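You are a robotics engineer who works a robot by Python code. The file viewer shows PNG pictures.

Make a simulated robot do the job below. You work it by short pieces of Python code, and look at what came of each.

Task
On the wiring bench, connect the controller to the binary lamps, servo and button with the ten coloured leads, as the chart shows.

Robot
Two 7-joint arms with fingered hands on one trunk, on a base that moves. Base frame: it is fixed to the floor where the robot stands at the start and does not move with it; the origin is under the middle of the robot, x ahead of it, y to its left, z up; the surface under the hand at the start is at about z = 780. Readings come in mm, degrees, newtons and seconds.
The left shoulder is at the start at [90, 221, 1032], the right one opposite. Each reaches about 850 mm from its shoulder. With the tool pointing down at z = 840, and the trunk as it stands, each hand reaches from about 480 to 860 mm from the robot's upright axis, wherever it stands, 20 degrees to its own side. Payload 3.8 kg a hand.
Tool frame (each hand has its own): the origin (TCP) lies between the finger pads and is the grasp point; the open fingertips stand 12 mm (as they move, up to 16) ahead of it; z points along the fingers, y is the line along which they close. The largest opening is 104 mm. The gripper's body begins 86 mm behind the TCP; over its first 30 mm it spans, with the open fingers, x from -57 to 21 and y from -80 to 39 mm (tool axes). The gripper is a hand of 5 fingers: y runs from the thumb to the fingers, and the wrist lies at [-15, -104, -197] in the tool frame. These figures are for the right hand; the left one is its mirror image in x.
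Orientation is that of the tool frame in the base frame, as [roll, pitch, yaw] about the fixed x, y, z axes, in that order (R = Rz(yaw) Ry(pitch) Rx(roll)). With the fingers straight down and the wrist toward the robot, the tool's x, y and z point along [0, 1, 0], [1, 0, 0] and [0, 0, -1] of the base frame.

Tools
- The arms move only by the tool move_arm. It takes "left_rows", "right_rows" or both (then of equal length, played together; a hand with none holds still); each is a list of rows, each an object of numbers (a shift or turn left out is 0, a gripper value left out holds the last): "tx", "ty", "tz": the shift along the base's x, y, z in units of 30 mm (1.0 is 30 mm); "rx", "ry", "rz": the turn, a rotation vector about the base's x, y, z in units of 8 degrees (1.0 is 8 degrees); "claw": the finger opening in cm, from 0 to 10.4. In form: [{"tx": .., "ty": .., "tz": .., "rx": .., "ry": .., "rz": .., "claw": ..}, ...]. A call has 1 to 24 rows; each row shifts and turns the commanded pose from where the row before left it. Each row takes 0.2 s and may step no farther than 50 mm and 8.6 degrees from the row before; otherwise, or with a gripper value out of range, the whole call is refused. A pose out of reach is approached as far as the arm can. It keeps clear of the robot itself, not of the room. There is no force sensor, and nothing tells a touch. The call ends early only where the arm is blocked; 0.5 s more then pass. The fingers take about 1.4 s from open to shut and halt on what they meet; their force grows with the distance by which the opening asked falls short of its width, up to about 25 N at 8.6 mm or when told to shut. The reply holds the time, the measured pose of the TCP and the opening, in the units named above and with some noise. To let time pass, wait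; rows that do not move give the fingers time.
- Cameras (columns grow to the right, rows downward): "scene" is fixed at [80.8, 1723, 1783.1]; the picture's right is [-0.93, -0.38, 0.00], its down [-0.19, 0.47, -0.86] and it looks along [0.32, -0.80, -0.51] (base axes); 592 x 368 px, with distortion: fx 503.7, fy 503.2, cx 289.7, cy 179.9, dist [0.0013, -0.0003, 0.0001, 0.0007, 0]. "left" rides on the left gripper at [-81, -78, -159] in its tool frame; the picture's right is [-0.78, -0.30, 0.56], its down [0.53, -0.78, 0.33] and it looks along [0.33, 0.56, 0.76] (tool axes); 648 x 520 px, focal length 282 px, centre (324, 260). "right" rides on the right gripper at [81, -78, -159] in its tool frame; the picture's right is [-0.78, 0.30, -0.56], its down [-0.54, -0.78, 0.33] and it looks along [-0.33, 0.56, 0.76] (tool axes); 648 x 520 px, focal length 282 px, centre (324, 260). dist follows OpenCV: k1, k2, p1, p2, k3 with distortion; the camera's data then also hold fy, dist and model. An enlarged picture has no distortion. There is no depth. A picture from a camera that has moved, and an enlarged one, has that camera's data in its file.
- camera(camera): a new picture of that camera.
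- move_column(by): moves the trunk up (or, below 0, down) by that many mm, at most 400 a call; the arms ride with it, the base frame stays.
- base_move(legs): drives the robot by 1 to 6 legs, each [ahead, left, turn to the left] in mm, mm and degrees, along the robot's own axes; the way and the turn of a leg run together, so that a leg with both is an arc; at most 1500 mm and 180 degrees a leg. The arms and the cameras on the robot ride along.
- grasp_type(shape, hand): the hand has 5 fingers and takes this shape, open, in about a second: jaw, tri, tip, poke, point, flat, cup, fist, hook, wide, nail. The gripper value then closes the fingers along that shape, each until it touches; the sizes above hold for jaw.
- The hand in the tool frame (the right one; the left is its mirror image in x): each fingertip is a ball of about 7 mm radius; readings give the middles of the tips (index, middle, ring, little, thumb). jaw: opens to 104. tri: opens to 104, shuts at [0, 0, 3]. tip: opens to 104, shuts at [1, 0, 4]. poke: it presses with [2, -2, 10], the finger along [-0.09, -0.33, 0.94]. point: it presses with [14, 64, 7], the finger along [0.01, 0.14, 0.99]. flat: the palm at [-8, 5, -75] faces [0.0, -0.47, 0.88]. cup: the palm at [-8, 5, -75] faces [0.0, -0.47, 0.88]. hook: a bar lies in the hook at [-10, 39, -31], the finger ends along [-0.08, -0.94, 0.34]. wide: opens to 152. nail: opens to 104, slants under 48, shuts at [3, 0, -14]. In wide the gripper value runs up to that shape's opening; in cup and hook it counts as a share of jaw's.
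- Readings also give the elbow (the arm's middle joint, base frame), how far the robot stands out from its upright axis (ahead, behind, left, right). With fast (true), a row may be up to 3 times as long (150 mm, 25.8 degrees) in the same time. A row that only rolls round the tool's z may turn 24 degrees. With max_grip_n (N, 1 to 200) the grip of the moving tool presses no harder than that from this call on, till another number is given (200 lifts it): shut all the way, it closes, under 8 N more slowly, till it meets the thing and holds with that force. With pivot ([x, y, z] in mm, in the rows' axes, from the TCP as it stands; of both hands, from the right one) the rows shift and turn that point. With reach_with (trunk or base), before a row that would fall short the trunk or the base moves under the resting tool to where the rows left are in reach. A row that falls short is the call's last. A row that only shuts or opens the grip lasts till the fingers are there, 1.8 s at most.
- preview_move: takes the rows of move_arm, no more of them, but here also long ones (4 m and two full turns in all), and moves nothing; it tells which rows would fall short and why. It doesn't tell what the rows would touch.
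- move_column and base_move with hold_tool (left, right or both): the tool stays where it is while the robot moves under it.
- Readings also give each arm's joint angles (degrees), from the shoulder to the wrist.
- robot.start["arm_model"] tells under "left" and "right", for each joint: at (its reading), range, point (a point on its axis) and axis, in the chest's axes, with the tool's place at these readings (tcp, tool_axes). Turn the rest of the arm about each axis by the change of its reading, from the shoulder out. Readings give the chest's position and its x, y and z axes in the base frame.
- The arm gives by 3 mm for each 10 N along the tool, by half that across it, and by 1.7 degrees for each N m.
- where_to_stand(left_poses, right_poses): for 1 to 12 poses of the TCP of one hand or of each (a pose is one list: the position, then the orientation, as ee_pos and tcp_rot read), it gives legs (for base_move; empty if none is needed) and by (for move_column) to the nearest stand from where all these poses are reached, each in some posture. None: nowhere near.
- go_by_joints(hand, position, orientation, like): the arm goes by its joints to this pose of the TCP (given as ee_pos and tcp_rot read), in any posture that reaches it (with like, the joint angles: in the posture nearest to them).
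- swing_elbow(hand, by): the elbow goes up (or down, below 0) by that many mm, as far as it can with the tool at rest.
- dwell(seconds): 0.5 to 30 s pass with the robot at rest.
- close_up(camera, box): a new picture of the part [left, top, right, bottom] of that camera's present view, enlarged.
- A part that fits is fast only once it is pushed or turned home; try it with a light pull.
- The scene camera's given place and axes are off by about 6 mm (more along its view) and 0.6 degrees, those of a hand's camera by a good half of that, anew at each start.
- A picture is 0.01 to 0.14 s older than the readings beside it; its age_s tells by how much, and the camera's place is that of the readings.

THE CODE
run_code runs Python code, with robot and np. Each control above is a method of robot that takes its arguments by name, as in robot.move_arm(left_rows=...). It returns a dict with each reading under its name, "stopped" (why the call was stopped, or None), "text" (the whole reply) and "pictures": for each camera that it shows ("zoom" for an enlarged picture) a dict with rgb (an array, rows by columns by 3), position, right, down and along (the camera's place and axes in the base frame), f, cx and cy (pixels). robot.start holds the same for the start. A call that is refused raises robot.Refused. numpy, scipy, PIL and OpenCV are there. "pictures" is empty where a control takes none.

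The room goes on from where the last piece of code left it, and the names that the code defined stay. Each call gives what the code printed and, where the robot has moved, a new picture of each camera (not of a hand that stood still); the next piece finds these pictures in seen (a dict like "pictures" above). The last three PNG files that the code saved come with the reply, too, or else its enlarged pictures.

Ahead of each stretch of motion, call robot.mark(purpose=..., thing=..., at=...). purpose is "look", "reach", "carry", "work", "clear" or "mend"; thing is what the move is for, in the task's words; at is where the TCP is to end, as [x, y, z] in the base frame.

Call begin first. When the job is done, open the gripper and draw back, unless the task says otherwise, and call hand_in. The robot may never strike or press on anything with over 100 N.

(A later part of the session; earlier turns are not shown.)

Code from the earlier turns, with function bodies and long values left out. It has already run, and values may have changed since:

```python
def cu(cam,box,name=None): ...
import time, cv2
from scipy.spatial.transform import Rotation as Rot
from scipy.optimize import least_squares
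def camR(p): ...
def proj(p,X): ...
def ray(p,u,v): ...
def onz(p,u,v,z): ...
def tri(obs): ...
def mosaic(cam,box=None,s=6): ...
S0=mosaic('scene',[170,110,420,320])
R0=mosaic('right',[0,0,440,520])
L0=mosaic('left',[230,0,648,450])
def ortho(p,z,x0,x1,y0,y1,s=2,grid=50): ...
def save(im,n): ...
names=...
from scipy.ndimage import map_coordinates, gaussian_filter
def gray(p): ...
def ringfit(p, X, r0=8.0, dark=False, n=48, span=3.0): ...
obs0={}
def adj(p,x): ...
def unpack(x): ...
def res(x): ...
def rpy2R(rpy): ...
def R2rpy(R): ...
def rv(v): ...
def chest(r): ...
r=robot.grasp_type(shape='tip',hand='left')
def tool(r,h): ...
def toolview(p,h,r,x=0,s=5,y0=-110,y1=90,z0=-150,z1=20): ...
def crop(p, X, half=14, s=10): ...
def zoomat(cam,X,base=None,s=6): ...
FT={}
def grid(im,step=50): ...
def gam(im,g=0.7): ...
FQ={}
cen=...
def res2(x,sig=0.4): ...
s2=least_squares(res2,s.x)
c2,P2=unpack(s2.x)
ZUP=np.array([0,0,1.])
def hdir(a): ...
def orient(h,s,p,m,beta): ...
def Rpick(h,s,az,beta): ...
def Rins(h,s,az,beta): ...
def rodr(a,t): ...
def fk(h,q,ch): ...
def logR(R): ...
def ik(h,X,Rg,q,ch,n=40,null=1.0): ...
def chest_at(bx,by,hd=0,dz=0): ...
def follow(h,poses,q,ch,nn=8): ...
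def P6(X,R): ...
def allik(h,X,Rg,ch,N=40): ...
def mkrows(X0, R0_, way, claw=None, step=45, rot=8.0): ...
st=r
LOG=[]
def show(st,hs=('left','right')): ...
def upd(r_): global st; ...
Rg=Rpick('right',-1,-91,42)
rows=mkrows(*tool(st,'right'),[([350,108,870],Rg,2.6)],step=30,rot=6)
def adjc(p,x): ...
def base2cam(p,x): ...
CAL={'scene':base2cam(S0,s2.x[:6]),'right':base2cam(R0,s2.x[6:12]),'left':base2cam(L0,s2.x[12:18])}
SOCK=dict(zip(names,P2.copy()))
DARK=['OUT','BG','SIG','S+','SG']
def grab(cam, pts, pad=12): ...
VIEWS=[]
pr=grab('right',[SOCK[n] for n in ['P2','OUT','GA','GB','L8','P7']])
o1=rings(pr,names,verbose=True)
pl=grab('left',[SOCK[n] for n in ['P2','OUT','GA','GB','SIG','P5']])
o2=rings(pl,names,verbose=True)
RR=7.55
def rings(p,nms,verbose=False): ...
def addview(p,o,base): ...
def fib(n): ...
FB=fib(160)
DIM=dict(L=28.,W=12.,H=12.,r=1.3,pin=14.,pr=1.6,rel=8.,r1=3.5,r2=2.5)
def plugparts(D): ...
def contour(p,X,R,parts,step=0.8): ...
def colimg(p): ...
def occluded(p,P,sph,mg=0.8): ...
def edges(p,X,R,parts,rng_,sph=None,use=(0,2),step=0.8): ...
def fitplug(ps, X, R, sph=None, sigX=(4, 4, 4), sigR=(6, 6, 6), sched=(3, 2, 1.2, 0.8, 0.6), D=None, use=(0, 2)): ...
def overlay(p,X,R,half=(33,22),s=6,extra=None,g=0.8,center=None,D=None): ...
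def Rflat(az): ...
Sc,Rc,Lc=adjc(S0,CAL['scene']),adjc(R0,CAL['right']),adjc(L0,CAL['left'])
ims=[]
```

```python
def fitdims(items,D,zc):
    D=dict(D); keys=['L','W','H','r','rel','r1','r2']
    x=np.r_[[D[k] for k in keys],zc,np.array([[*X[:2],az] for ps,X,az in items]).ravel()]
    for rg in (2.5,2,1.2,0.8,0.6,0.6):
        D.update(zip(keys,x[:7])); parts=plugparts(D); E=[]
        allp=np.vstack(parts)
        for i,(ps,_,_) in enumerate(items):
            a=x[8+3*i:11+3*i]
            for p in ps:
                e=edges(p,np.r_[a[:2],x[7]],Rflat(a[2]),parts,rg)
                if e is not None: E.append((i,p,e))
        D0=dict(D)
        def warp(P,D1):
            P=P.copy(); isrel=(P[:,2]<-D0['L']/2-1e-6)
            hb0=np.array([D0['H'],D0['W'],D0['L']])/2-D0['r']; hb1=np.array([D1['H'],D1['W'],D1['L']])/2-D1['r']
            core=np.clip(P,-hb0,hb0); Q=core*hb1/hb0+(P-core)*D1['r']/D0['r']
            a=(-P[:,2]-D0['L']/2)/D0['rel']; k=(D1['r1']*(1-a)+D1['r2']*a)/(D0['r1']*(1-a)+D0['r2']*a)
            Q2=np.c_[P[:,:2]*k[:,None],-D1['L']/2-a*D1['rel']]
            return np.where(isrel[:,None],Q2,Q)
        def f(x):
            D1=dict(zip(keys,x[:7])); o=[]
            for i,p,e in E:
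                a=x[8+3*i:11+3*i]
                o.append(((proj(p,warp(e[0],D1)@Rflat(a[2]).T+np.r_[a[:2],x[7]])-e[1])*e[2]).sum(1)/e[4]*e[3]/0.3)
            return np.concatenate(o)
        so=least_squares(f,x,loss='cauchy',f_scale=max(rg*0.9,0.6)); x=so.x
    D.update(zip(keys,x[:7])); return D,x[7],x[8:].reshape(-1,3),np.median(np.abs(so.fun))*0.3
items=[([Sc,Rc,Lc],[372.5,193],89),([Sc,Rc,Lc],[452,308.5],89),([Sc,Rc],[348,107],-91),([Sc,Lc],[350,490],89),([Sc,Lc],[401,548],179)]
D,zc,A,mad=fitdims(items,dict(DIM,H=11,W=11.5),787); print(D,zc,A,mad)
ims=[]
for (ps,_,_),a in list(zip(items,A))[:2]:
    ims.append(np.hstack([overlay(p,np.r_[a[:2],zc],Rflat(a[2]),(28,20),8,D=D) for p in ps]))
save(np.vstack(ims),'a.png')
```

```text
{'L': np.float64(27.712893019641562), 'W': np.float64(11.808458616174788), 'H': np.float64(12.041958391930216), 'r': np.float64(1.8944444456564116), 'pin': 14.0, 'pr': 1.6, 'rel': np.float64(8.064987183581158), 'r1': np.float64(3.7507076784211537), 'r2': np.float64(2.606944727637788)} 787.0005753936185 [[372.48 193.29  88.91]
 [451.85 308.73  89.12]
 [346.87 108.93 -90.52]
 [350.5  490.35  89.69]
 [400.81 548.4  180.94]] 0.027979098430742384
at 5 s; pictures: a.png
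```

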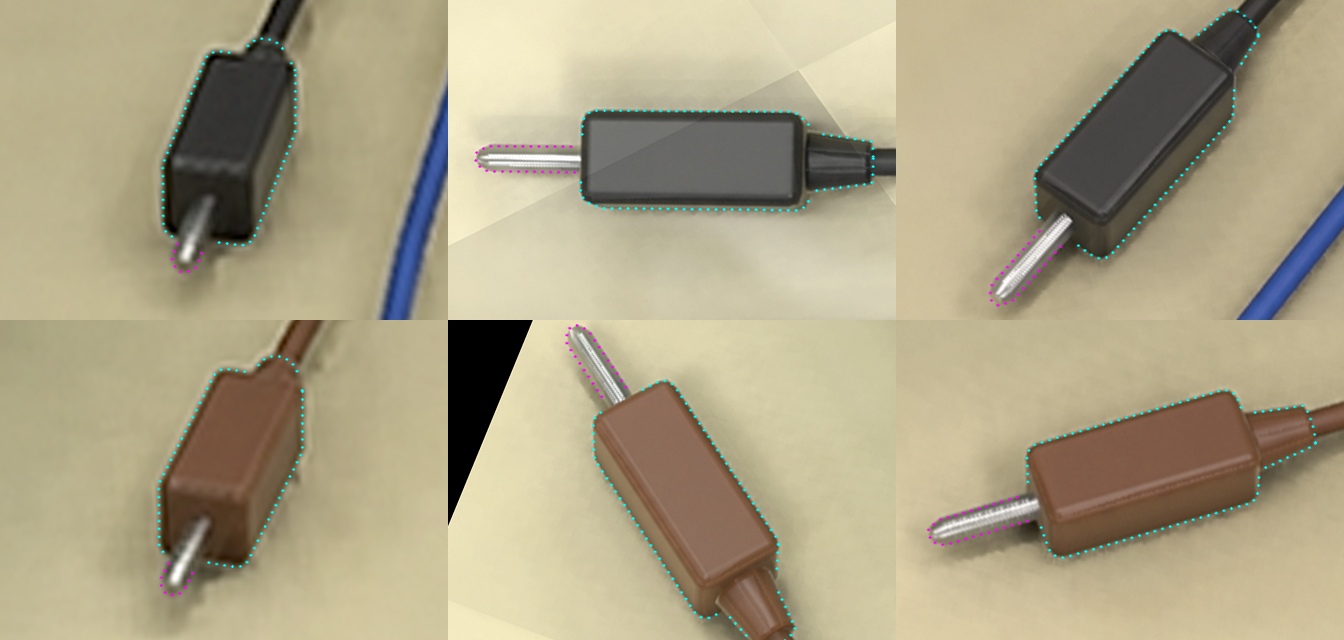

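```python
DIM.update(L=27.8,W=11.9,H=12.,r=1.9,r1=3.75,r2=2.6)
ZT=781.0
def smooth(way,X0,R0_,step=28,rot=6.0,claw=None,nmax=24):
    # one eased, rounded path through the way points (X,R[,claw]); returns poses per row
    Xs=[np.array(X0,float)]+[np.array(w[0],float) for w in way]; Rs=[R0_]+[w[1] for w in way]
    cl=[None]+[w[2] if len(w)>2 else None for w in way]
    ws=[logR(Rs[i+1]@Rs[i].T) for i in range(len(way))]
    c=np.array([max(np.linalg.norm(Xs[i+1]-Xs[i])/step,np.degrees(np.linalg.norm(ws[i]))/rot,1e-3) for i in range(len(way))])
    cum=np.r_[0,np.cumsum(c)]; n=int(np.ceil(cum[-1]+(1.0 if cum[-1]>1.5 else 0)))
    sp=np.ones(n)
    if n>=3: sp[0]=sp[-1]=0.5
    ts=np.cumsum(sp)/sp.sum()*cum[-1]; out=[]
    for t_ in ts:
        i=min(np.searchsorted(cum,t_-1e-9)-1,len(way)-1); i=max(i,0); a=(t_-cum[i])/c[i]
        out.append((Xs[i]*(1-a)+Xs[i+1]*a,cv2.Rodrigues(ws[i]*a)[0]@Rs[i],cl[i+1]))
    return out
def torows(ps,X0,R0_):
    rows=[]
    for X,R,c in ps:
        d=(X-X0)/30; w=np.degrees(logR(R@R0_.T))/8
        row=dict(tx=d[0],ty=d[1],tz=d[2],rx=w[0],ry=w[1],rz=w[2])
        if c is not None: row['claw']=c
        rows.append({a:float(b) for a,b in row.items()}); X0,R0_=X,R
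    return rows
def plan(ways,**kw):
    rows={h:torows(smooth(w,*tool(st,h),**kw),*tool(st,h)) for h,w in ways.items()}
    n=max(len(v) for v in rows.values())
    return {h+'_rows':v+[{'tx':0.0}]*(n-len(v)) for h,v in rows.items()}
def go(ways,pv=True,extra={},**kw):
    rows=plan(ways,**kw); n=len(next(iter(rows.values())))
    assert n<=24,n
    if pv:
        t_=robot.preview_move(**rows)['text']
        if 'short' in t_: print('NOT MOVED:',[l for l in t_.split('\n') if 'short' in l]); return None
    upd(robot.move_arm(**rows,**extra))
    for h,w in ways.items():
        X,R=tool(st,h); print(h,n,'rows; err',X-w[-1][0],np.degrees(logR(R@w[-1][1].T)),'open',st[h+'_opening'],'q',np.round(st[h+'_joint angles']),'elb',np.round(st[h+'_elbow']))
    return st
PLUG={('blue','a'):(np.array([346.9,108.9,787.]),-90.5),('blue','b'):(np.array([350.5,490.4,787.]),89.7)}
Rg=Rpick('right',-1,-90.5,42)
robot.mark(purpose='reach',thing='blue lead, right plug',at=[347,114,835])
go({'right':[([347,114,835],Rg,2.4)]})
print(st['right_fingertips'])
```

```text
right 12 rows; err [-0.5  2.1 -0.7] [-0.   -0.07 -0.03] open 21.5 q [ 138.   12. -124.  124. -107.  102.  -92.] elb [ 245.  -19. 1168.]
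[[-0.1, 18.8, 4.3], [-9.2, -4.2, -47.0], [-24.8, -7.2, -55.6], [-36.1, -7.7, -62.0], [-0.2, -20.5, 2.7]]
at 7 s; pictures: scene, right
```

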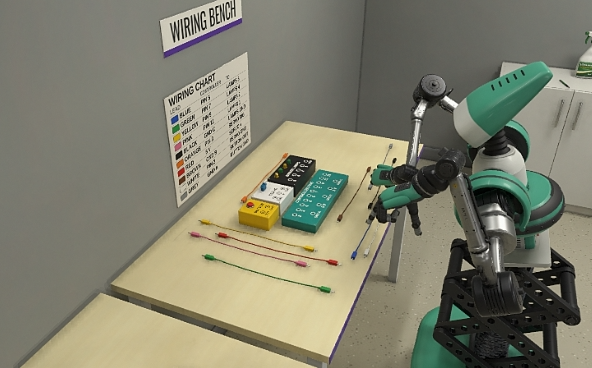

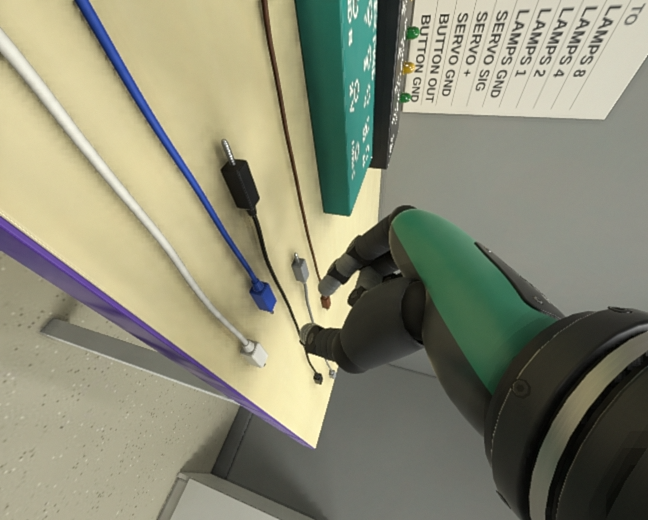

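```python
def tips(h,s_=None):
    s_=s_ or st; t,R=tool(s_,h); return np.array(s_[h+'_fingertips'])@R.T+t
T=tips('right')
pa=grab('right',[PLUG['blue','a'][0],T[0],T[4]],pad=22)
pb=grab('right',[[372.5,193.3,787]],pad=25)
pc=grab('right',[SOCK[n] for n in ['GB','GC','P7','P11']]); o=rings(pc,names,True)
def tipov(p,X,half=12,s=12):
    q=crop(p,X,half,s); im=gam(q['rgb']); cv2.circle(im,(int(half*s),int(half*s)),int(6.8*s),(0,255,0),1,cv2.LINE_AA); return im
ims=[overlay(pa,PLUG['blue','a'][0],Rflat(-90.5),(24,24),6),overlay(pb,np.array([372.5,193.3,787]),Rflat(88.9),(24,24),6),tipov(pa,T[0]),tipov(pa,T[4])]
save(np.hstack(ims),'a.png')
t,R=tool(st,'right'); print(R.T@(pa['raw']['position']-t),camR(pa['raw'])@R)
print(fk('right',st['right_joint angles'],chest(st))[0]-t)
```

```text
P7 [0.43 0.43 0.  ] 7.54 0.04 0.85 True
P8 [0.26 0.49 0.  ] 7.53 0.03 0.88 True
P9 [0.14 0.52 0.  ] 7.55 0.03 0.98 True
P10 [-0.02  0.66  0.  ] 7.54 0.05 0.94 True
P11 [-0.14  0.77  0.  ] 7.55 0.1 0.96 True
GB [0.52 0.5  0.  ] 7.61 0.04 0.54 False
3V [0.29 0.6  0.  ] 7.56 0.02 0.94 True
GC [0.06 0.76 0.  ] 7.54 0.03 1.0 True
L8 [ 0.8  -2.57  0.  ] 6.03 0.21 0.58 False
L4 [ 1.36 -0.03  0.  ] 7.5 0.22 0.92 False
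L2 [ 0.97 -0.09  0.  ] 7.59 0.29 0.83 False
L1 [0.83 0.02 0.  ] 7.56 0.28 0.75 False
LG [0.61 0.02 0.  ] 7.54 0.35 0.81 False
[  80.21  -78.12 -158.27] [[-0.78  0.3  -0.56]
 [-0.54 -0.78  0.33]
 [-0.33  0.56  0.76]]
[ 0.29 -1.97 -0.13]
at 7 s; pictures: a.png
```

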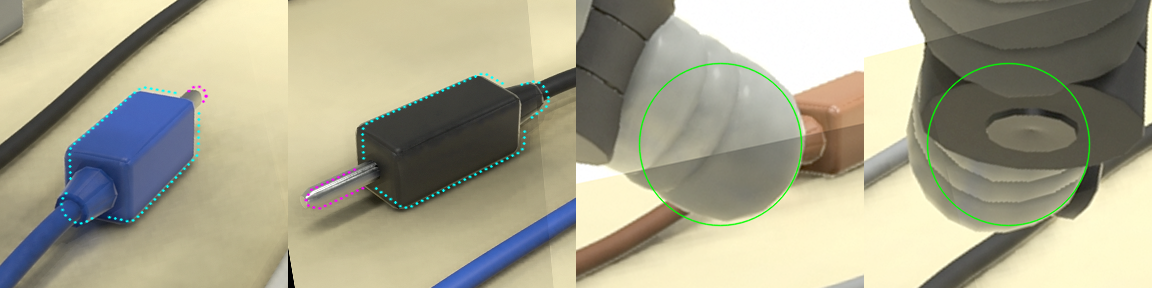

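```python
addview(pc,o,1)
CT={}
for h,c in [('right',[81,-78.3,-158.6]),('left',[-81,-78.0,-158.4])]:
    p=robot.start['pictures'][h]; t,R=tool(robot.start,h)
    CT[h]=[np.array(c),Rot.from_matrix(camR(p)@R).as_matrix()]
CAMD={}
def handpose(h,p):
    p=p.get('raw',p); R=Rot.from_matrix(camR(p).T@CT[h][1]).as_matrix(); return p['position']-R@CT[h][0],R
tool_read=tool
def tool(r_,h):
    if r_ is st and h in CAMD: return handpose(h,CAMD[h])
    return np.array(r_[h+'_ee_pos']),rpy2R(r_[h+'_tcp_rot'])
def upd(r_):
    global st
    st=r_; LOG.append({k:v for k,v in r_.items() if k!='pictures'})
    for h in ('left','right'):
        p=r_['pictures'].get(h) or robot.camera(camera=h)['pictures'][h]
        CAMD[h]={k:v for k,v in p.items() if k!='rgb'}
    LOG[-1]['cam']=dict(CAMD)
    if r_['stopped'] or 'short' in r_['text']: print('!!',r_['stopped'],[l for l in r_['text'].split('\n') if 'short' in l])
    return r_
upd(st)
for h in CAMD: print(h,tool(st,h)[0]-st[h+'_ee_pos'],np.degrees(logR(tool(st,h)[1]@rpy2R(st[h+'_tcp_rot']).T)))
X,R,inf=fitplug([pa],PLUG['blue','a'][0],Rflat(-90.5),sigX=(0.3,3,3),sigR=(3,0.3,0.3),sched=(2,1.2,0.8,0.6)); print(X,R[:,2],inf)
PM=np.array([0,-0.6,3.6])
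def grasp_pose(h,s_,X,az,beta,back=2.0,zb=788.5):
    Rg=Rpick(h,s_,az,beta); B=np.r_[X[:2],zb]-hdir(az)*back
    return B-Rg@PM,Rg
az=np.degrees(np.arctan2(R[1,2],R[0,2])); Xg,Rg=grasp_pose('right',-1,X,az,42); print(Xg,az)
PLUG['blue','a']=(X,az)
robot.mark(purpose='reach',thing='blue lead, right plug',at=Xg.tolist())
go({'right':[(Xg,Rg)]},step=16)
T=tips('right'); print(T,st['right_fingertips'],st['right_ee_pos'])
pa=grab('right',[X],pad=32)
im=overlay(pa,X,Rflat(az),(36,24),12,extra=[T[0],T[4]]); save(im,'a.png')
```

```text
left [ 0.59 -1.19  0.84] [ 0.05  0.04 -0.06]
right [ 0.17 -0.71  0.11] [ 0.09 -0.01 -0.  ]
[347.07 110.53 787.02] [-0.01 -1.   -0.  ] {'n': [70], 'mad': 0.05538128404926475, 'sd': array([0.27, 0.25, 0.53, 0.4 , 0.36, 0.3 ]), 'dx': array([-0.02,  0.15, -1.63, -0.07,  0.12,  0.  ])}
[347.7  115.2  790.91] -90.43060759510368
right 4 rows; err [ 1.2  -1.52 -0.61] [ 0.14 -0.04 -0.14] open 21.5 q [ 132.   10. -128.  122. -111.  101.  -88.] elb [ 261.   -5. 1143.]
[[367.68 110.23 787.5 ]
 [344.97 142.4  828.65]
 [341.92 138.34 845.99]
 [341.38 135.51 858.66]
 [328.39 111.75 788.62]] [[-0.1, 18.8, 4.3], [-9.2, -4.2, -47.0], [-24.8, -7.2, -55.6], [-36.1, -7.7, -62.0], [-0.2, -20.5, 2.7]] [347.2, 113.3, 791.3]
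at 9 s; pictures: scene, right, a.png
```

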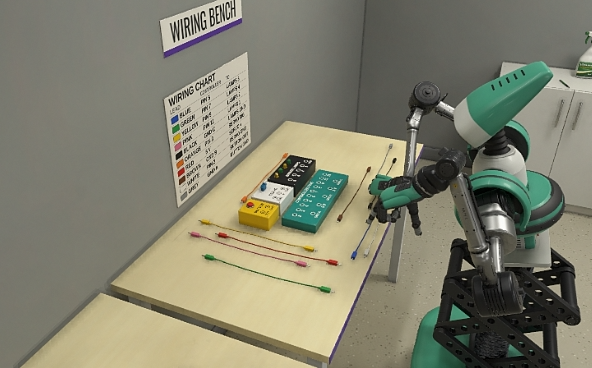

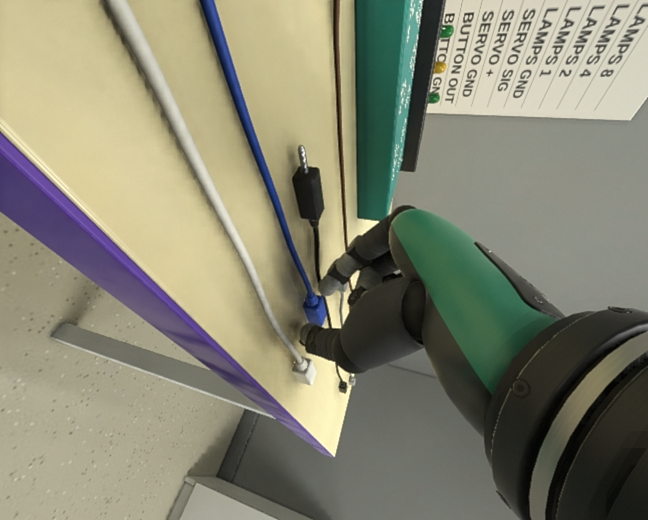

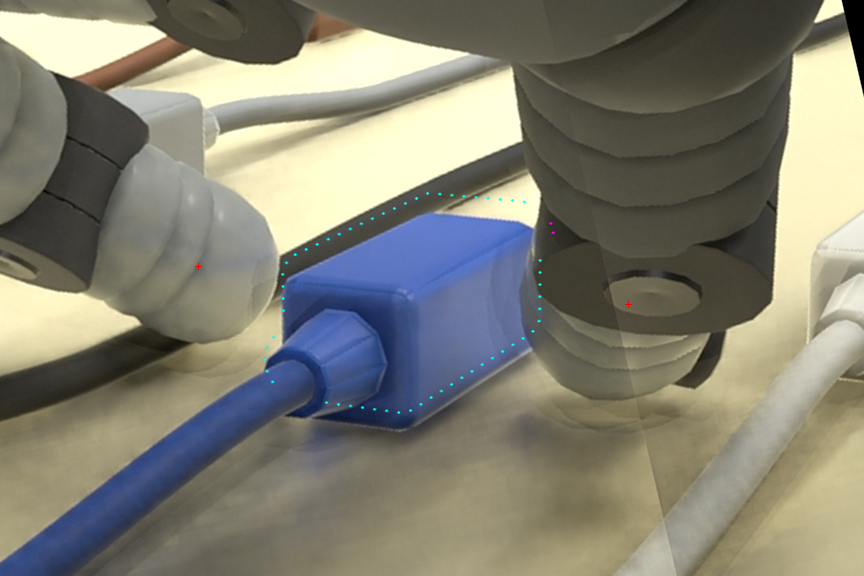

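```python
X1,R1,inf=fitplug([pa],X+[0,0,-1.5],Rflat(az),sigX=(2,2,1),sigR=(1,0.3,0.3),sched=(1.5,1.0,0.6)); print(X1,inf)
robot.mark(purpose='reach',thing='blue lead, right plug',at=[348,114,789])
upd(robot.move_arm(right_rows=[{'tz':-1.3/30,'tx':-0.6/30},{'claw':0.0}]))
print(st['right_opening'],st['right_fingertips'],st['right_ee_pos'],tool(st,'right')[0]); T=tips('right')
pa=grab('right',[X],pad=32)
im=overlay(pa,X,Rflat(az),(36,24),12,extra=[T[0],T[4]]); save(im,'a.png')
```

```text
[347.27 110.32 785.32] {'n': [61], 'mad': 0.04218596846119161, 'sd': array([0.26, 0.4 , 0.86, 0.61, 0.44, 0.3 ]), 'dx': array([ 0.2 ,  0.2 ,  0.2 , -0.17,  0.68, -0.01])}
4.7 [[1.2, 12.4, 5.0], [-8.9, -4.6, -49.0], [-25.5, -6.3, -57.7], [-36.2, -8.1, -64.4], [0.7, -8.7, 3.0]] [348.2, 113.6, 790.9] [349.49 114.06 790.  ]
at 10 s; pictures: scene, right, a.png
```

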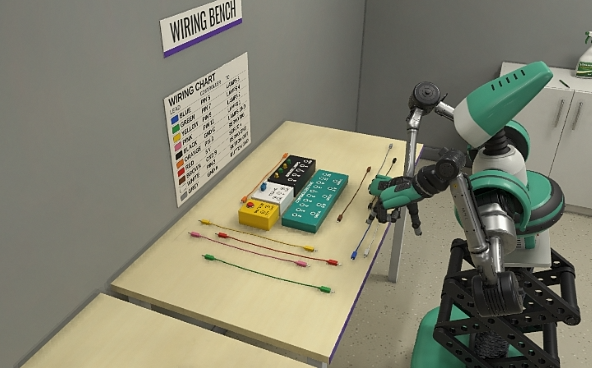

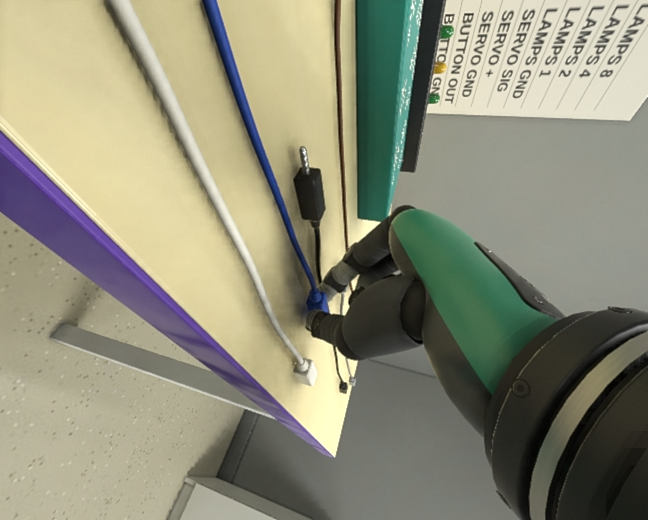

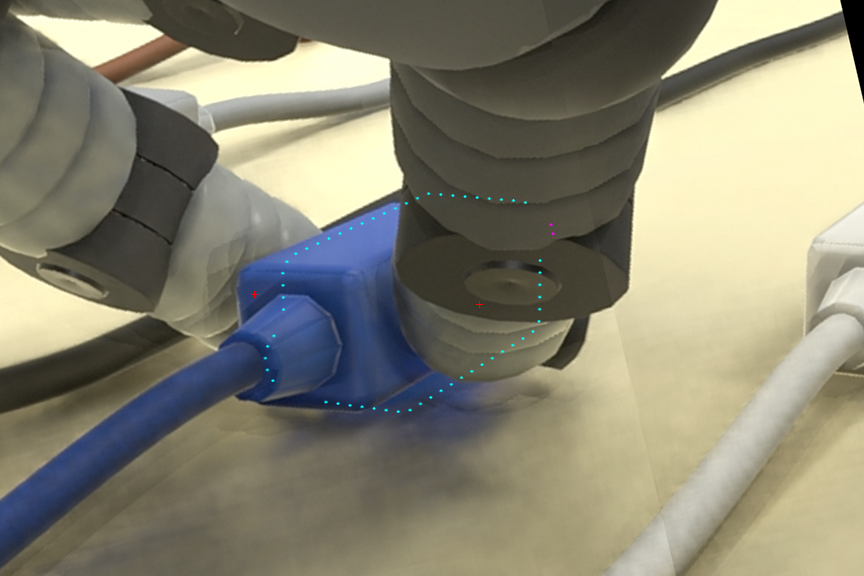

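```python
t,R=tool(st,'right')
Ri=Rins('right',-1,-90,42)
Rm=cv2.Rodrigues(logR(Ri@R.T)*0.08)[0]@R
robot.mark(purpose='carry',thing='blue lead, right plug',at=[440,250,875])
go({'right':[(t+[3,10,30],Rm),([440,250,875],Ri)]},step=22,rot=7)
print(st['right_fingertips'])
z=cu('scene',[290,170,410,270],'a.png')
```

```text
right 15 rows; err [-2.25  0.53  0.61] [-0.27  0.16  0.22] open 6.1 q [ 119.   51. -107.  122. -126.   37.  -74.] elb [ 193. -187. 1070.]
[[2.0, 11.7, 3.6], [-9.0, -2.6, -59.0], [-25.3, -3.7, -64.8], [-36.8, -5.1, -70.9], [1.9, -9.8, 3.1]]
at 13 s; pictures: scene, right, a.png
```

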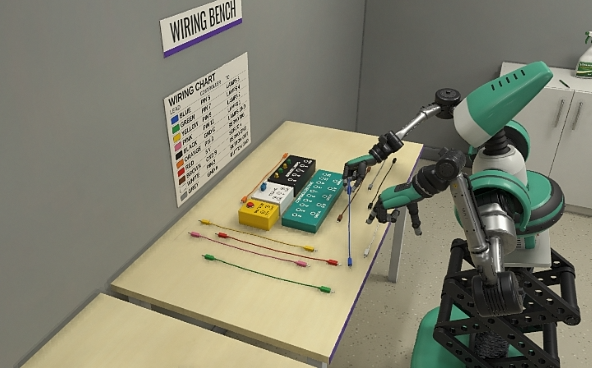

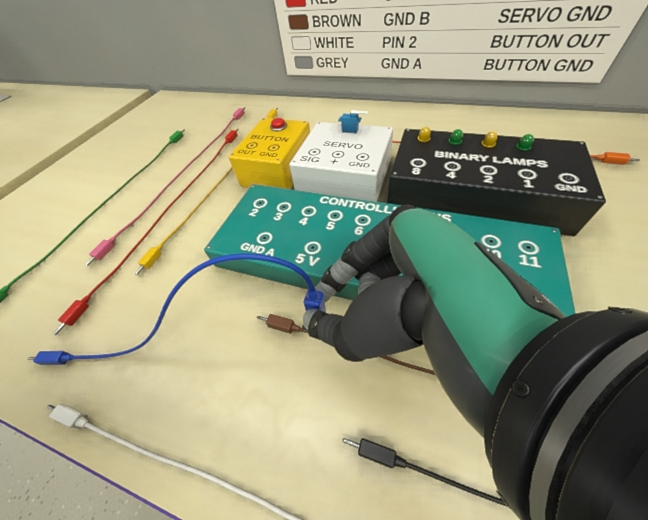

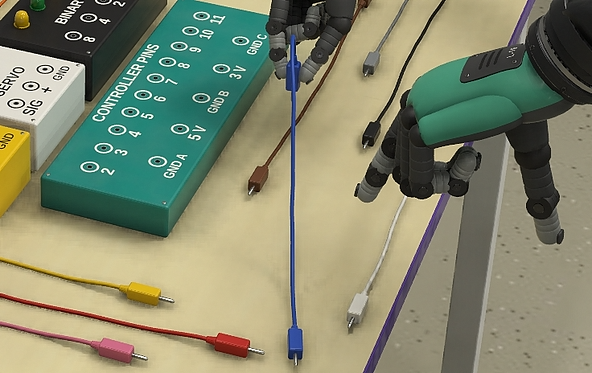

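```python
def handsph(h,s_=None):
    s_=s_ or st; t,R=tool(s_,h); ft=np.array(s_[h+'_fingertips']); m=np.array([1 if h=='right' else -1,1,1.])
    I=ft[0]*m; Th=ft[4]*m
    a=np.clip((I[1]-12)/46,0,1)
    chains=[([I,I+(1-a)*np.array([0,10,-8])+a*np.array([0,-4,-12]),(1-a)*np.array([2,38,-28])+a*np.array([1,47,-30]),[3,31,-76]],[7,8.5,9,9]),
            ([Th,Th+(1-a)*np.array([0,-4,-14])+a*np.array([0,6,-14]),(1-a)*np.array([0,-24,-47])+a*np.array([0,-42,-49]),[0,-27,-70],[0,-27,-88]],[7.3,9.5,12,17,14]),
            ([ft[1]*m,[-9,3,-33],[-10,30,-29],[-11,33,-80]],[7,8,9,9]),
            ([ft[2]*m,[-26,2,-39],[-27,27,-33],[-29,28,-80]],[7,8,9,9]),
            ([ft[3]*m,[-39,-2,-44],[-42,18,-41],[-48,20,-80]],[7,8,9,9]),
            ([[5,22,-84],[5,-45,-118]],[17,19]),([[-17,22,-86],[-17,-45,-120]],[17,22]),([[-42,14,-88],[-38,-35,-115]],[15,19]),
            ([[-15,-57,-135],[-15,-104,-197]],[36,48]),([[87,-87,-171],[87,-87,-172]],[24,24])]
    out=[]
    for P,rs in chains:
        P=np.array(P,float)*m
        for i in range(len(P)-1):
            n=max(2,int(np.linalg.norm(P[i+1]-P[i])/(0.5*rs[i]))+1)
            for a_ in np.linspace(0,1,n): out.append(np.r_[R@(P[i]*(1-a_)+P[i+1]*a_)+t,rs[i]*(1-a_)+rs[i+1]*a_])
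    return np.array(out)
def spheres(cam=None):
    o=[]
    for h in ('left','right'):
        S_=handsph(h); o.append(S_[:-2] if cam==h else S_)
    S_=np.vstack(o)
    return S_
def occluded(p,P,sph,mg=0.8):
    if sph is None or len(sph)==0: return np.zeros(len(P),bool)
    C=sph[:,:3]-p['position']; keep=np.linalg.norm(C,axis=1)>sph[:,3]+8; C=C[keep]; rad=sph[keep,3]
    d=P-p['position']; L=np.linalg.norm(d,axis=1); d=d/L[:,None]
    t=d@C.T; dist=np.sqrt(np.maximum((C**2).sum(1)[None]-t**2,0))
    return ((dist<rad+mg)&(t<L[:,None]+1)&(t>0)).any(1)
def plug_nominal(h,s_,beta,back=2.0):
    Rg=Rpick(h,s_,0,beta); Rp=Rg.T@Rflat(0); return PM+Rp[:,2]*back+Rp[:,0]*1.5,Rp
t,R=tool(st,'right'); xp,Rp=plug_nominal('right',-1,42); Xp=t+R@xp; Rw=R@Rp
pa=grab('right',[Xp],pad=28); ps=grab('scene',[Xp],pad=30)
pc=grab('right',[SOCK[n] for n in ['P2','OUT','LG','P11','GA']]); o=rings(pc,names,True); addview(pc,o,1)
sp=spheres()
X2,R2,inf=fitplug([pa,ps],Xp,Rw,sp,sigX=(3,2,3),sigR=(6,10,8)); print(X2,R2[:,2],inf)
save(np.hstack([overlay(p,X2,R2,(25,35),9,extra=tips('right')[[0,4]]) for p in (pa,ps)]),'a.png')
```

```text
P2 [-1.02  0.75  0.  ] 7.55 0.01 1.0 True
P3 [-1.07  0.79  0.  ] 7.55 0.01 1.0 True
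P4 [-1.13  0.84  0.  ] 7.55 0.02 1.0 True
P5 [-1.19  0.92  0.  ] 7.54 0.02 1.0 True
P6 [-1.25  1.03  0.  ] 7.54 0.02 1.0 True
P7 [ 5.5  -7.86  0.  ] 8.29 0.87 0.85 False
P8 [ 7.52 -6.23  0.  ] 7.43 1.02 1.0 False
P9 [-4.08  6.13  0.  ] 7.98 0.92 0.92 False
P10 [-1.45  1.61  0.  ] 7.53 0.02 1.0 True
P11 [-1.51  1.8   0.  ] 7.53 0.02 1.0 True
GA [-0.79  0.87  0.  ] 7.55 0.02 1.0 True
5V [-0.88  0.95  0.  ] 7.55 0.02 1.0 True
OUT [-1.43  0.43  0.  ] 7.54 0.02 1.0 True
BG [-1.5   0.48  0.  ] 7.58 0.06 1.0 True
SIG [-1.68  0.63  0.  ] 7.53 0.02 1.0 True
S+ [-1.77  0.74  0.  ] 7.52 0.02 1.0 True
SG [-1.87  0.88  0.  ] 7.52 0.02 1.0 True
L8 [-2.05  1.18  0.  ] 7.48 0.03 1.0 True
L4 [-2.14  1.4   0.  ] 7.51 0.03 0.98 True
L2 [-2.26  1.63  0.  ] 7.51 0.03 0.92 True
L1 [-2.37  1.93  0.  ] 7.51 0.03 0.9 True
LG [-2.47  2.22  0.  ] 7.5 0.02 1.0 True
[438.86 256.09 873.13] [-0.04  0.   -1.  ] {'n': [27, 52], 'mad': 0.060554596168308286, 'sd': array([0.15, 0.06, 0.15, 0.36, 0.88, 1.06]), 'dx': array([ 1.66,  1.74, -2.23,  2.09,  0.52, -2.73])}
at 13 s; pictures: a.png
```

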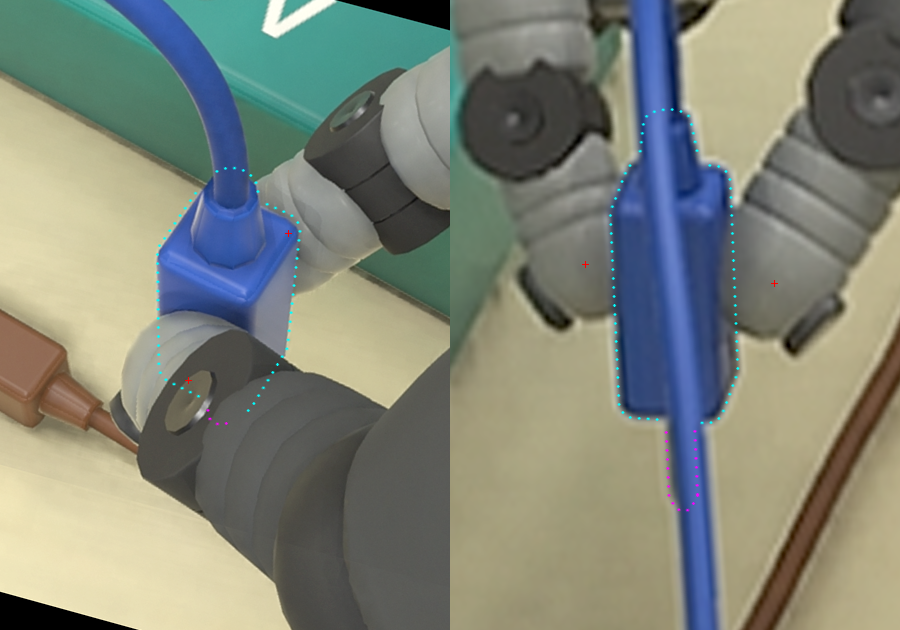

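```python
def bundle(views,verbose=True):
    cams=['scene','right','left']; hv=[i for i,v in enumerate(views) if v['cam']!='scene']
    x0=np.r_[np.concatenate([CAL[c] for c in cams]),SOCK['P2'][2],SOCK['OUT'][2],np.array([SOCK[n][:2] for n in names]).ravel(),np.zeros(6*len(hv))]
    def un(x):
        P=dict(zip(names,np.c_[x[20:70].reshape(-1,2),[x[18]]*15+[x[19]]*10])); return {c:x[6*i:6*i+6] for i,c in enumerate(cams)},P
    def f(x):
        C,P=un(x); o=[]
        for i,v in enumerate(views):
            q=adjc(v['raw'],C[v['cam']])
            if i in hv: q=adj(q,x[70+6*hv.index(i):76+6*hv.index(i)])
            o.append(((proj(q,np.array([P[n] for n in v['obs']]))-np.array(list(v['obs'].values())))/0.15).ravel())
        for (h,cam,fi),(u,v_) in cen.items():
            z,q0,X=FT[h,cam,fi]; q=FQ[h,cam,fi]; zc=adjc(z,C[cam])
            d=ray(q,u,v_)@camR(z).T@camR(zc); e=np.cross(d,X-zc['position']); o.append(e/1.0)
        for c,k in zip(cams,(1,0.6,0.6)): o+= [C[c][:3]/np.array([5,5,9])/k,C[c][3:]/0.5/k]
        o.append((x[70:].reshape(-1,6)/[0.7,0.7,0.7,0.08,0.08,0.08]).ravel())
        return np.concatenate(o)
    so=least_squares(f,x0); C,P=un(so.x)
    if verbose:
        for c in cams: print(c,C[c])
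        print(so.x[18:20],P['P2'],P['LG']); print(np.c_[hv,so.x[70:].reshape(-1,6)])
        n=sum(2*len(v['obs']) for v in views); print('rms px',np.std(so.fun[:n])*0.15,'tips',so.fun[n:n+24].reshape(-1,3).round(1).tolist())
    return C,P,so
C,P,so=bundle(VIEWS)
print({k:v for k,v in CAL.items()})
```

```text
scene [ 4.92 -1.48 -4.92  0.28  0.25 -0.04]
right [-0.85  2.32 -6.28  0.05 -0.03 -0.21]
left [ 1.03  3.87 -7.19  0.22 -0.11  0.02]
[816.04 836.06] [590.39 390.16 816.04] [677.65  45.41 836.06]
[[ 1.    0.22  0.5  -0.17  0.03  0.03 -0.07]
 [ 2.   -0.25  0.64  0.   -0.01 -0.03 -0.04]
 [ 3.   -0.27 -0.99  0.77  0.05  0.01 -0.  ]
 [ 4.   -0.09 -0.23  0.12  0.03  0.01  0.05]
 [ 5.   -0.22 -0.46 -0.2  -0.01  0.02 -0.02]
 [ 6.    0.29  0.14  0.21 -0.09 -0.09 -0.  ]]
rms px 0.05188804347075397 tips [[-0.1, -0.1, 0.1], [-0.6, 0.4, -0.8], [-1.0, 0.2, -0.8], [0.5, -0.1, 0.0], [-0.0, -0.1, 0.2], [-1.1, -0.0, -0.4], [1.3, 0.3, 1.0], [-0.7, 0.5, -0.3]]
{'scene': array([ 5.25, -2.45, -3.35,  0.25,  0.26, -0.11]), 'right': array([-0.99,  2.08, -5.74, -0.04, -0.07, -0.19]), 'left': array([ 1.09,  3.64, -7.07,  0.2 , -0.07,  0.04])}
at 13 s; pictures: none, as the robot has not moved
```

```python
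CAL.update(C); SOCK.update(P)
def mosaic(cam,box,s=6,base=None):
    W,H=(592,368) if cam=='scene' else (648,520)
    if base is None: base=robot.camera(camera=cam)['pictures'][cam]
    box=[max(0,int(box[0])),max(0,int(box[1])),min(W,int(box[2])),min(H,int(box[3]))]
    tw,th=W/s,H/s
    out=np.zeros(((box[3]-box[1])*s,(box[2]-box[0])*s,3),np.float32); done=np.zeros(out.shape[:2],bool)
    f=base['f']*s; cx=(base['cx']-box[0])*s; cy=(base['cy']-box[1])*s
    nx=int(np.ceil((box[2]-box[0])/(tw-3))); ny=int(np.ceil((box[3]-box[1])/(th-3)))
    for j in range(ny):
        for i in range(nx):
            l=min(box[0]+i*(tw-3)-1,W-tw); t=min(box[1]+j*(th-3)-1,H-th); l=max(l,0);t=max(t,0)
            p=robot.close_up(camera=cam,box=[l,t,l+tw,t+th])['pictures']['zoom']
            k=f/p['f']; M=np.array([[k,0,cx-k*p['cx']],[0,k,cy-k*p['cy']]])
            im=cv2.warpAffine(p['rgb'],M,out.shape[1::-1],flags=cv2.INTER_CUBIC,borderMode=cv2.BORDER_REPLICATE).astype(np.float32)
            m=np.zeros(p['rgb'].shape[:2],np.uint8); m[1:-1,1:-1]=1
            m=cv2.warpAffine(m,M,out.shape[1::-1],flags=cv2.INTER_NEAREST)>0
            ov=m&done&(im.max(2)<245)&(out.max(2)<245)
            if ov.sum()>200: im*=np.clip(out[ov].mean(0)/np.maximum(im[ov].mean(0),1),0.6,1.6)
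            out[m]=im[m]; done|=m
    q={k:p[k] for k in ['position','right','down','along']}
    q.update(f=f,cx=cx,cy=cy,rgb=np.clip(out,0,255).astype(np.uint8)); return q
REG={}
def getbase(cam):
    e=REG.get(cam)
    if e is None or e['clock']!=(st['clock'],len(LOG)):
        e=REG[cam]=dict(clock=(st['clock'],len(LOG)),base=robot.camera(camera=cam)['pictures'][cam],x=np.zeros(6),done=False)
    return e
def camnow(cam):
    e=getbase(cam); return adj(adjc(e['base'],CAL[cam]),e['x'])
def inview(cam,X,mg=4):
    b=camnow(cam); X=np.atleast_2d(X); uv=proj(b,X); W,H=(592,368) if cam=='scene' else (648,520)
    return ((X-b['position'])@b['along']>20)&(uv[:,0]>mg)&(uv[:,0]<W-mg)&(uv[:,1]>mg)&(uv[:,1]<H-mg)
def grab(cam,pts,pad=12,s=6):
    e=getbase(cam); b=e['base']; bc=camnow(cam); pts=np.atleast_2d(np.array(pts,float))
    uv=proj(bc,pts); D=np.min((pts-b['position'])@b['along']); m=pad*b['f']/D*1.2
    W,H=(592,368) if cam=='scene' else (648,520)
    lo=np.maximum(uv.min(0)-m,0); hi=np.minimum(uv.max(0)+m,[W,H]); sz=np.maximum(hi-lo,[W/s-5,H/s-5]); c=(lo+hi)/2
    lo=np.clip(c-sz/2,0,np.maximum([W,H]-sz,0)); hi=lo+sz
    p=mosaic(cam,[*lo,*hi],s,b); q=adj(adjc(p,CAL[cam]),e['x']); q['raw']={k:p[k] for k in ['position','right','down','along','f','cx','cy']}; q['cam']=cam
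    return q
FILLED=set()
def register(cam,near=None,nmax=9,verbose=True):
    e=getbase(cam)
    if cam=='scene' or e['done']: return e['x']
    Pn=np.array([SOCK[n] for n in names]); b=camnow(cam)
    ok=inview(cam,Pn,10)&~occluded(b,Pn,spheres(),mg=4)&np.array([n not in FILLED for n in names])
    ok&=(b['position'][2]-Pn[:,2])/np.linalg.norm(Pn-b['position'],axis=1)>0.15
    idx=np.where(ok)[0]
    if near is not None: idx=idx[np.argsort(np.linalg.norm(Pn[idx]-near,axis=1))][:nmax]
    if len(idx)==0: print(cam,'no rings'); return e['x']
    p=grab(cam,Pn[idx],pad=11,s=4); o=rings(p,[names[i] for i in idx])
    if not o: print(cam,'no rings found'); return e['x']
    q0=adjc(p['raw'],CAL[cam])
    def f(x): return np.r_[((proj(adj(q0,x),np.array([SOCK[n] for n in o]))-np.array(list(o.values())))/0.15).ravel(),x/[.7,.7,.7,.07,.07,.07]]
    so=least_squares(f,np.zeros(6),loss='soft_l1',f_scale=2); e['x']=so.x; e['done']=True; e['obs']=o
    if verbose: print(' reg',cam,len(o),so.x,'rms',round(np.std(so.fun[:-6])*0.15,2))
    return so.x
def contour(p,X,R,parts,step=0.8):
    hulls=[]
    for P in parts:
        uv=proj(p,P@R.T+X); idx=cv2.convexHull(uv.astype(np.float32),returnPoints=False).ravel(); hulls.append((idx,uv,uv[idx].astype(np.float32)))
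    sc=p['f']/((X-p['position'])@p['along']); out=[]
    zc=(p['position']-X)@R[:,2]
    front={0:([1] if zc>14 else [])+([2] if zc<-14 else []),1:([] if zc>14 else [0]),2:([] if zc<-14 else [0])}
    for k,(idx,uv,_) in enumerate(hulls):
        V=uv[idx]; c=V.mean(0); P=parts[k][idx]; seg=np.linalg.norm(np.roll(V,-1,0)-V,axis=1); cum=np.r_[0,np.cumsum(seg)]
        for s_ in np.arange(0.3,cum[-1],step*sc):
            i=np.searchsorted(cum,s_,side='right')-1; j=(i+1)%len(V); a=(s_-cum[i])/max(seg[i],1e-9)
            q=V[i]*(1-a)+V[j]*a; n=np.array([V[j,1]-V[i,1],V[i,0]-V[j,0]])/max(seg[i],1e-9)
            if n@(q-c)<0: n=-n
            P3=P[i]*(1-a)+P[j]*a
            oth=front[k] if k else [1,2] if abs(zc)<=14 else front[0]
            if any(cv2.pointPolygonTest(hulls[m][2],(float(q[0]),float(q[1])),True)>-0.6*sc for m in oth): continue
            if k==2 and P3[2]<-21.7: continue
            out.append((k,P3,q,n))
    return out,sc
def score(ps,X,R,sph,use):
    parts=plugparts(DIM); tot=0; n=0
    for p in ps:
        e=edges(p,X,R,parts,0.7,sph,use)
        if e is None: continue
        d=((proj(p,e[0]@R.T+X)-e[1])*e[2]).sum(1)/e[4]; tot+=(e[3]*np.exp(-0.5*(d/0.18)**2)).sum(); n+=len(d)
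    return tot,n
def fitms(ps,X,R,sph=None,sigX=(3,2,3),sigR=(5,8,8),use=(0,2),N=10,spread=0.7,sched=(2,1.2,0.8,0.6)):
    best=None; g=np.random.default_rng(1); sg=np.r_[sigX,sigR]
    for k in range(N):
        x0=g.normal(size=6)*sg*spread*(k>0)
        try: X1,R1,inf=fitplug(ps,X,R,sph,sigX,sigR,sched,use=use,x0=x0)
        except Exception as ex: continue
        sc,n=score(ps,X1,R1,sph,use); v=sc-0.5*((inf['dx']/sg)**2).sum()*1.5
        inf['score']=(round(sc),n)
        if best is None or v>best[0]: best=(v,X1,R1,inf)
    return best[1:]
def fitplug(ps,X,R,sph=None,sigX=(4,4,4),sigR=(6,6,6),sched=(3,2,1.2,0.8,0.6),D=None,use=(0,2),x0=None):
    parts=plugparts(D or DIM); X0=np.array(X,float); R0_=R.copy(); x=np.zeros(6) if x0 is None else x0; sg=np.r_[sigX,sigR]
    pose=lambda x:(X0+R0_@x[:3],R0_@rv(x[3:]))
    for rg in sched:
        E=[(p,edges(p,*pose(x),parts,rg,sph,use)) for p in ps]; E=[(p,e) for p,e in E if e is not None]
        def f(x):
            X,R=pose(x)
            return np.concatenate([(((proj(p,e[0]@R.T+X)-e[1])*e[2]).sum(1)/e[4])*e[3]/0.3 for p,e in E]+[x/sg])
        so=least_squares(f,x,loss='cauchy',f_scale=max(rg*0.9,0.6),max_nfev=15); x=so.x
    X,R=pose(x); r_=so.fun[:-6]*0.3; cov=np.linalg.inv(so.jac.T@so.jac+np.diag(0.1/sg**2))
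    Jt=np.c_[np.eye(3)[:2],np.radians(28)*np.array([[0,1,0],[-1,0,0]])]
    return X,R,dict(n=[int(((e[3]>0.5)).sum()) for p,e in E],mad=round(float(np.median(np.abs(r_[r_!=0]))),3) if (r_!=0).any() else -1,tipsd=np.sqrt(np.diag(Jt@cov@Jt.T)),dx=x)
t0=time.time()
register('right',near=Xp)
pa=grab('right',[Xp],pad=28); ps=grab('scene',[Xp],pad=30)
X2,R2,inf=fitms([pa,ps],Xp,Rw,sp); print(X2,R2[:,2],inf,time.time()-t0)
save(np.hstack([overlay(p,X2,R2,(25,35),9,extra=tips('right')[[0,4]]) for p in (pa,ps)]),'a.png')
```

```text
reg right 9 [ 0.33  0.04  0.23 -0.08 -0.08  0.  ] rms 0.03
[439.17 254.26 870.82] [ 0.06 -0.07 -1.  ] {'n': [18, 30], 'mad': 0.088, 'tipsd': array([0.87, 0.23]), 'dx': array([-0.15,  2.05,  0.09, -3.44, -3.45,  1.93]), 'score': (36, 152)} 9.667289733886719
at 13 s; pictures: a.png
```

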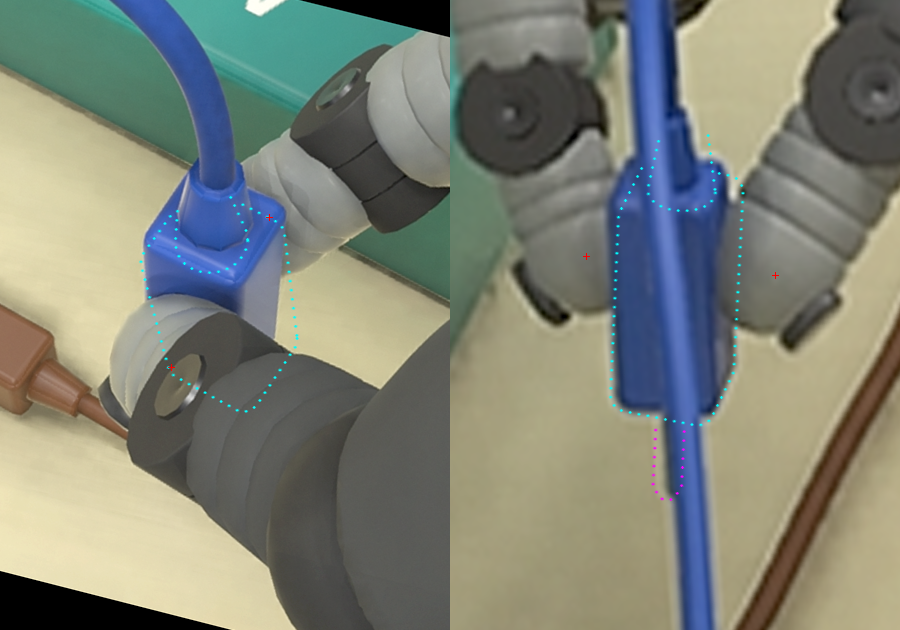

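```python
qa=crop(pa,X2+R2[:,2]*3,(25,35),9); qs=crop(ps,X2+R2[:,2]*3,(25,35),9)
print(tri([(qa,219,176),(qs,670-450,113)]))
print(tri([(qa,215,216),(qs,671-450,181)]))
def kpfit(kps,X,R,sigX=(4,4,4),sigR=(10,15,15),sig=0.3):
    sg=np.r_[sigX,sigR]
    def f(x):
        X1,R1=X+R@x[:3],R@rv(x[3:])
        return np.concatenate([(proj(q,R1@np.array(P,float)+X1)-uv)/(q['f']/np.linalg.norm(X1-q['position']))/sig for q,P,uv in kps]+[x/sg])
    so=least_squares(f,np.zeros(6)); return X+R@so.x[:3],R@rv(so.x[3:]),so.x,so.fun[:-6]*sig
X3,R3,dx,e=kpfit([(qa,[0,0,-21.9],(219,176)),(qs,[0,0,-21.9],(220,113)),(qa,[0,0,-13.9],(215,216)),(qs,[0,0,27.9],(232,498))],Xp,Rw); print(X3,R3[:,2],dx,e)
X4,R4,inf=fitplug([pa,ps],X3,R3,sp,sigX=(1,1,1),sigR=(3,4,8),sched=(1.0,0.7,0.5)); print(X4,R4[:,2],inf,score([pa,ps],X4,R4,sp,(0,2)))
save(np.hstack([overlay(p,X4,R4,(20,35),8) for p in (pa,ps)]+[overlay(p,X3,R3,(20,35),8) for p in (pa,ps)]),'a.png')
```

```text
(array([439.85, 255.21, 894.63]), [0.25620727434428475, 0.2562072743442916])
(array([439.76, 255.76, 886.34]), [0.43507430117914725, 0.4350743011791744])
[439.15 255.54 872.94] [-0.04  0.01 -1.  ] [ 1.11  2.02 -2.04  1.89  0.8  -0.02] [-0.22 -0.01 -0.33 -0.26  0.02  0.38 -0.05  0.04]
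[439.45 255.48 872.46] [-0.04 -0.01 -1.  ] {'n': [53, 67], 'mad': 0.049, 'tipsd': array([0.46, 0.17]), 'dx': array([-0.07,  0.32,  0.48,  0.  , -1.16, -1.56])} (np.float64(110.5401728785256), 159)
at 13 s; pictures: a.png
```

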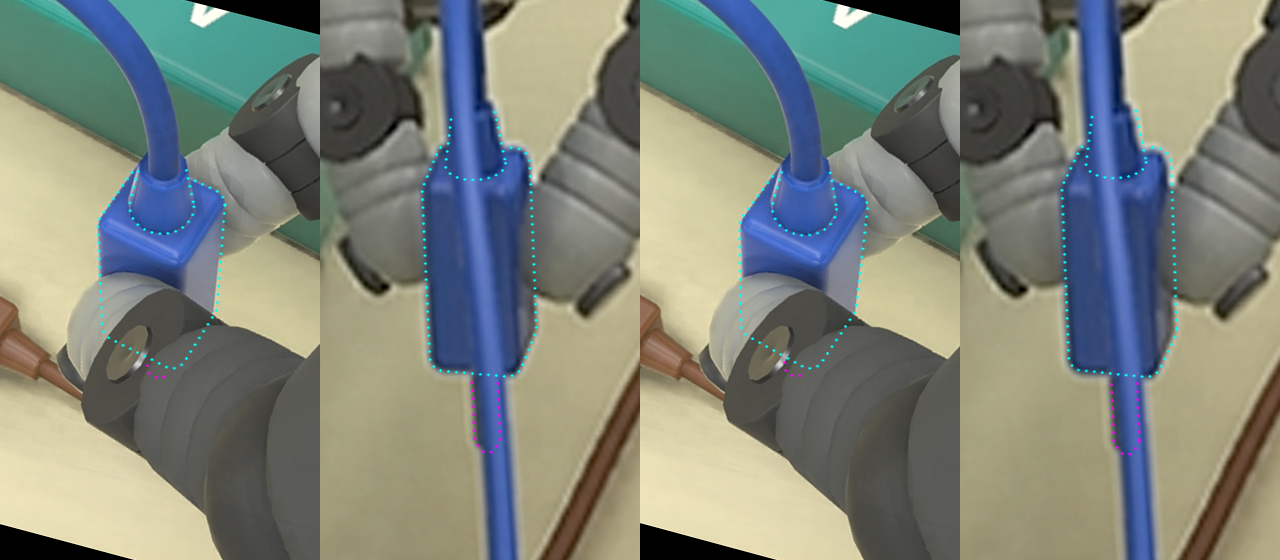

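```python
def gradimgs(p,sig):
    key=('gr',round(sig,1))
    if key not in p:
        c=cv2.GaussianBlur(p['rgb'].astype(np.float32),(0,0),max(sig,0.8)); c=np.sqrt(c*255)*0.5+c*0.5
        p[key]=(np.gradient(c,axis=1)*max(sig,1.3)*2.5,np.gradient(c,axis=0)*max(sig,1.3)*2.5)
    return p[key]
def cem(ps,X,R,sph,sigX,sigR,use=(0,2),seed=0,N=2500):
    parts=plugparts(DIM); sg=np.r_[sigX,sigR].astype(float); g=np.random.default_rng(seed)
    pop=g.normal(size=(N*3,6))*sg; mu=np.zeros(6)
    for it,bl in enumerate([0.7,0.6,0.5,0.4,0.3,0.25,0.2]):
        if it in (0,3,5):
            Xc,Rc_=X+R@mu[:3],R@rv(mu[3:]); V=[]
            for p in ps:
                cs,sc=contour(p,Xc,Rc_,parts,1.2); cs=[c for c in cs if c[0] in use]
                P=np.array([c[1] for c in cs]); n=np.array([c[3] for c in cs]); ok=~occluded(p,P@Rc_.T+Xc,sph,0.3)
                if ok.sum()>2: V.append((p,P[ok],n[ok],sc))
        Rs=R@Rot.from_rotvec(np.radians(pop[:,3:])).as_matrix(); Xs=X+pop[:,:3]@R.T; tot=-0.5*((pop/sg)**2).sum(1)*0.8
        for p,P,n,sc in V:
            gx,gy=gradimgs(p,bl*sc); uv=proj(p,np.einsum('kij,nj->kni',Rs,P)+Xs[:,None]); H,W=gx.shape[:2]
            u=np.clip(np.rint(uv[...,0]).astype(int),0,W-1); v=np.clip(np.rint(uv[...,1]).astype(int),0,H-1)
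            a,b=gx[v,u],gy[v,u]; gn=np.linalg.norm(a*n[None,:,0,None]+b*n[None,:,1,None],axis=2); gt=np.linalg.norm(-a*n[None,:,1,None]+b*n[None,:,0,None],axis=2)
            r_=np.maximum(gn-1.2*gt,0); tot+=(r_/(r_+25)).sum(1)*1.5
        o=np.argsort(-tot); el=pop[o[:60]]; mu=pop[o[0]]
        if it<6:
            pop=np.vstack([el,el[g.integers(0,60,N)]+g.normal(size=(N,6))*np.minimum(sg,np.r_[[bl*1.1]*3,[bl*5]*3])*0.8])
    return mu
def fitg(ps,X,R,sph=None,sigX=(2,2,2),sigR=(4,6,6),use=(0,2),tries=2):
    best=None; X=np.array(X,float); sg=np.r_[sigX,sigR]
    for k in range(tries):
        x0=cem(ps,X,R,sph,sigX,sigR,use,seed=k)
        X1,R1,inf=fitplug(ps,X,R,sph,sigX,sigR,(0.9,0.7,0.5),use=use,x0=x0)
        sc,n=score(ps,X1,R1,sph,use); v=sc-0.75*((inf['dx']/sg)**2).sum(); inf['score']=(round(sc),n)
        if best is None or v>best[0]: best=(v,X1,R1,inf)
    return best[1:]
t0=time.time(); X5,R5,inf=fitg([pa,ps],Xp,Rw,sp); print(X5,R5[:,2],inf,time.time()-t0)
INH={}
def truehand(h):
    p=adj(getbase(h)['base'],getbase(h)['x']); return handpose(h,p)
t,R=truehand('right'); INH['right']=(R.T@(X5-t),R.T@R5); print(INH['right'],xp)
def azof(R): return np.degrees(np.arctan2(R[1,2],R[0,2]))
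Xl=onz(camnow('right'),51,357,787); print(Xl,onz(camnow('right'),30,359,787),onz(camnow('scene'),350,262,787))
pb=grab('right',[Xl],pad=32); ps2=grab('scene',[Xl],pad=32); pl2=grab('left',[Xl],pad=32)
X6,R6,inf=fitg([pb,ps2,pl2],Xl,Rflat(110),sp,sigX=(0.7,4,4),sigR=(8,1,1)); print(X6,azof(R6),inf)
save(np.hstack([overlay(p,X6,R6,(30,25),6) for p in (pb,ps2,pl2)]),'a.png')
```

```text
[439.46 255.5  872.43] [-0.04 -0.01 -1.  ] {'n': [56, 66], 'mad': 0.044, 'tipsd': array([0.44, 0.17]), 'dx': array([ 1.08,  2.34, -1.52,  1.93, -0.19, -1.67]), 'score': (109, 159)} 2.943904161453247
(array([1.58, 1.17, 6.02]), array([[ 0.74, -0.  , -0.67],
       [-0.03,  1.  , -0.04],
       [ 0.67,  0.05,  0.74]])) [-0.22 -0.6   6.09]
[354.09 529.82 787.  ] [345.86 551.25 787.  ] [352.87 527.72 787.  ]
[353.72 528.18 786.65] 107.20977240165392 {'n': [112, 49, 8], 'mad': 0.03, 'tipsd': array([0.16, 0.09]), 'dx': array([ 0.35,  0.91, -1.42,  2.79,  0.08, -0.05]), 'score': (180, 350)}
at 13 s; pictures: a.png
```

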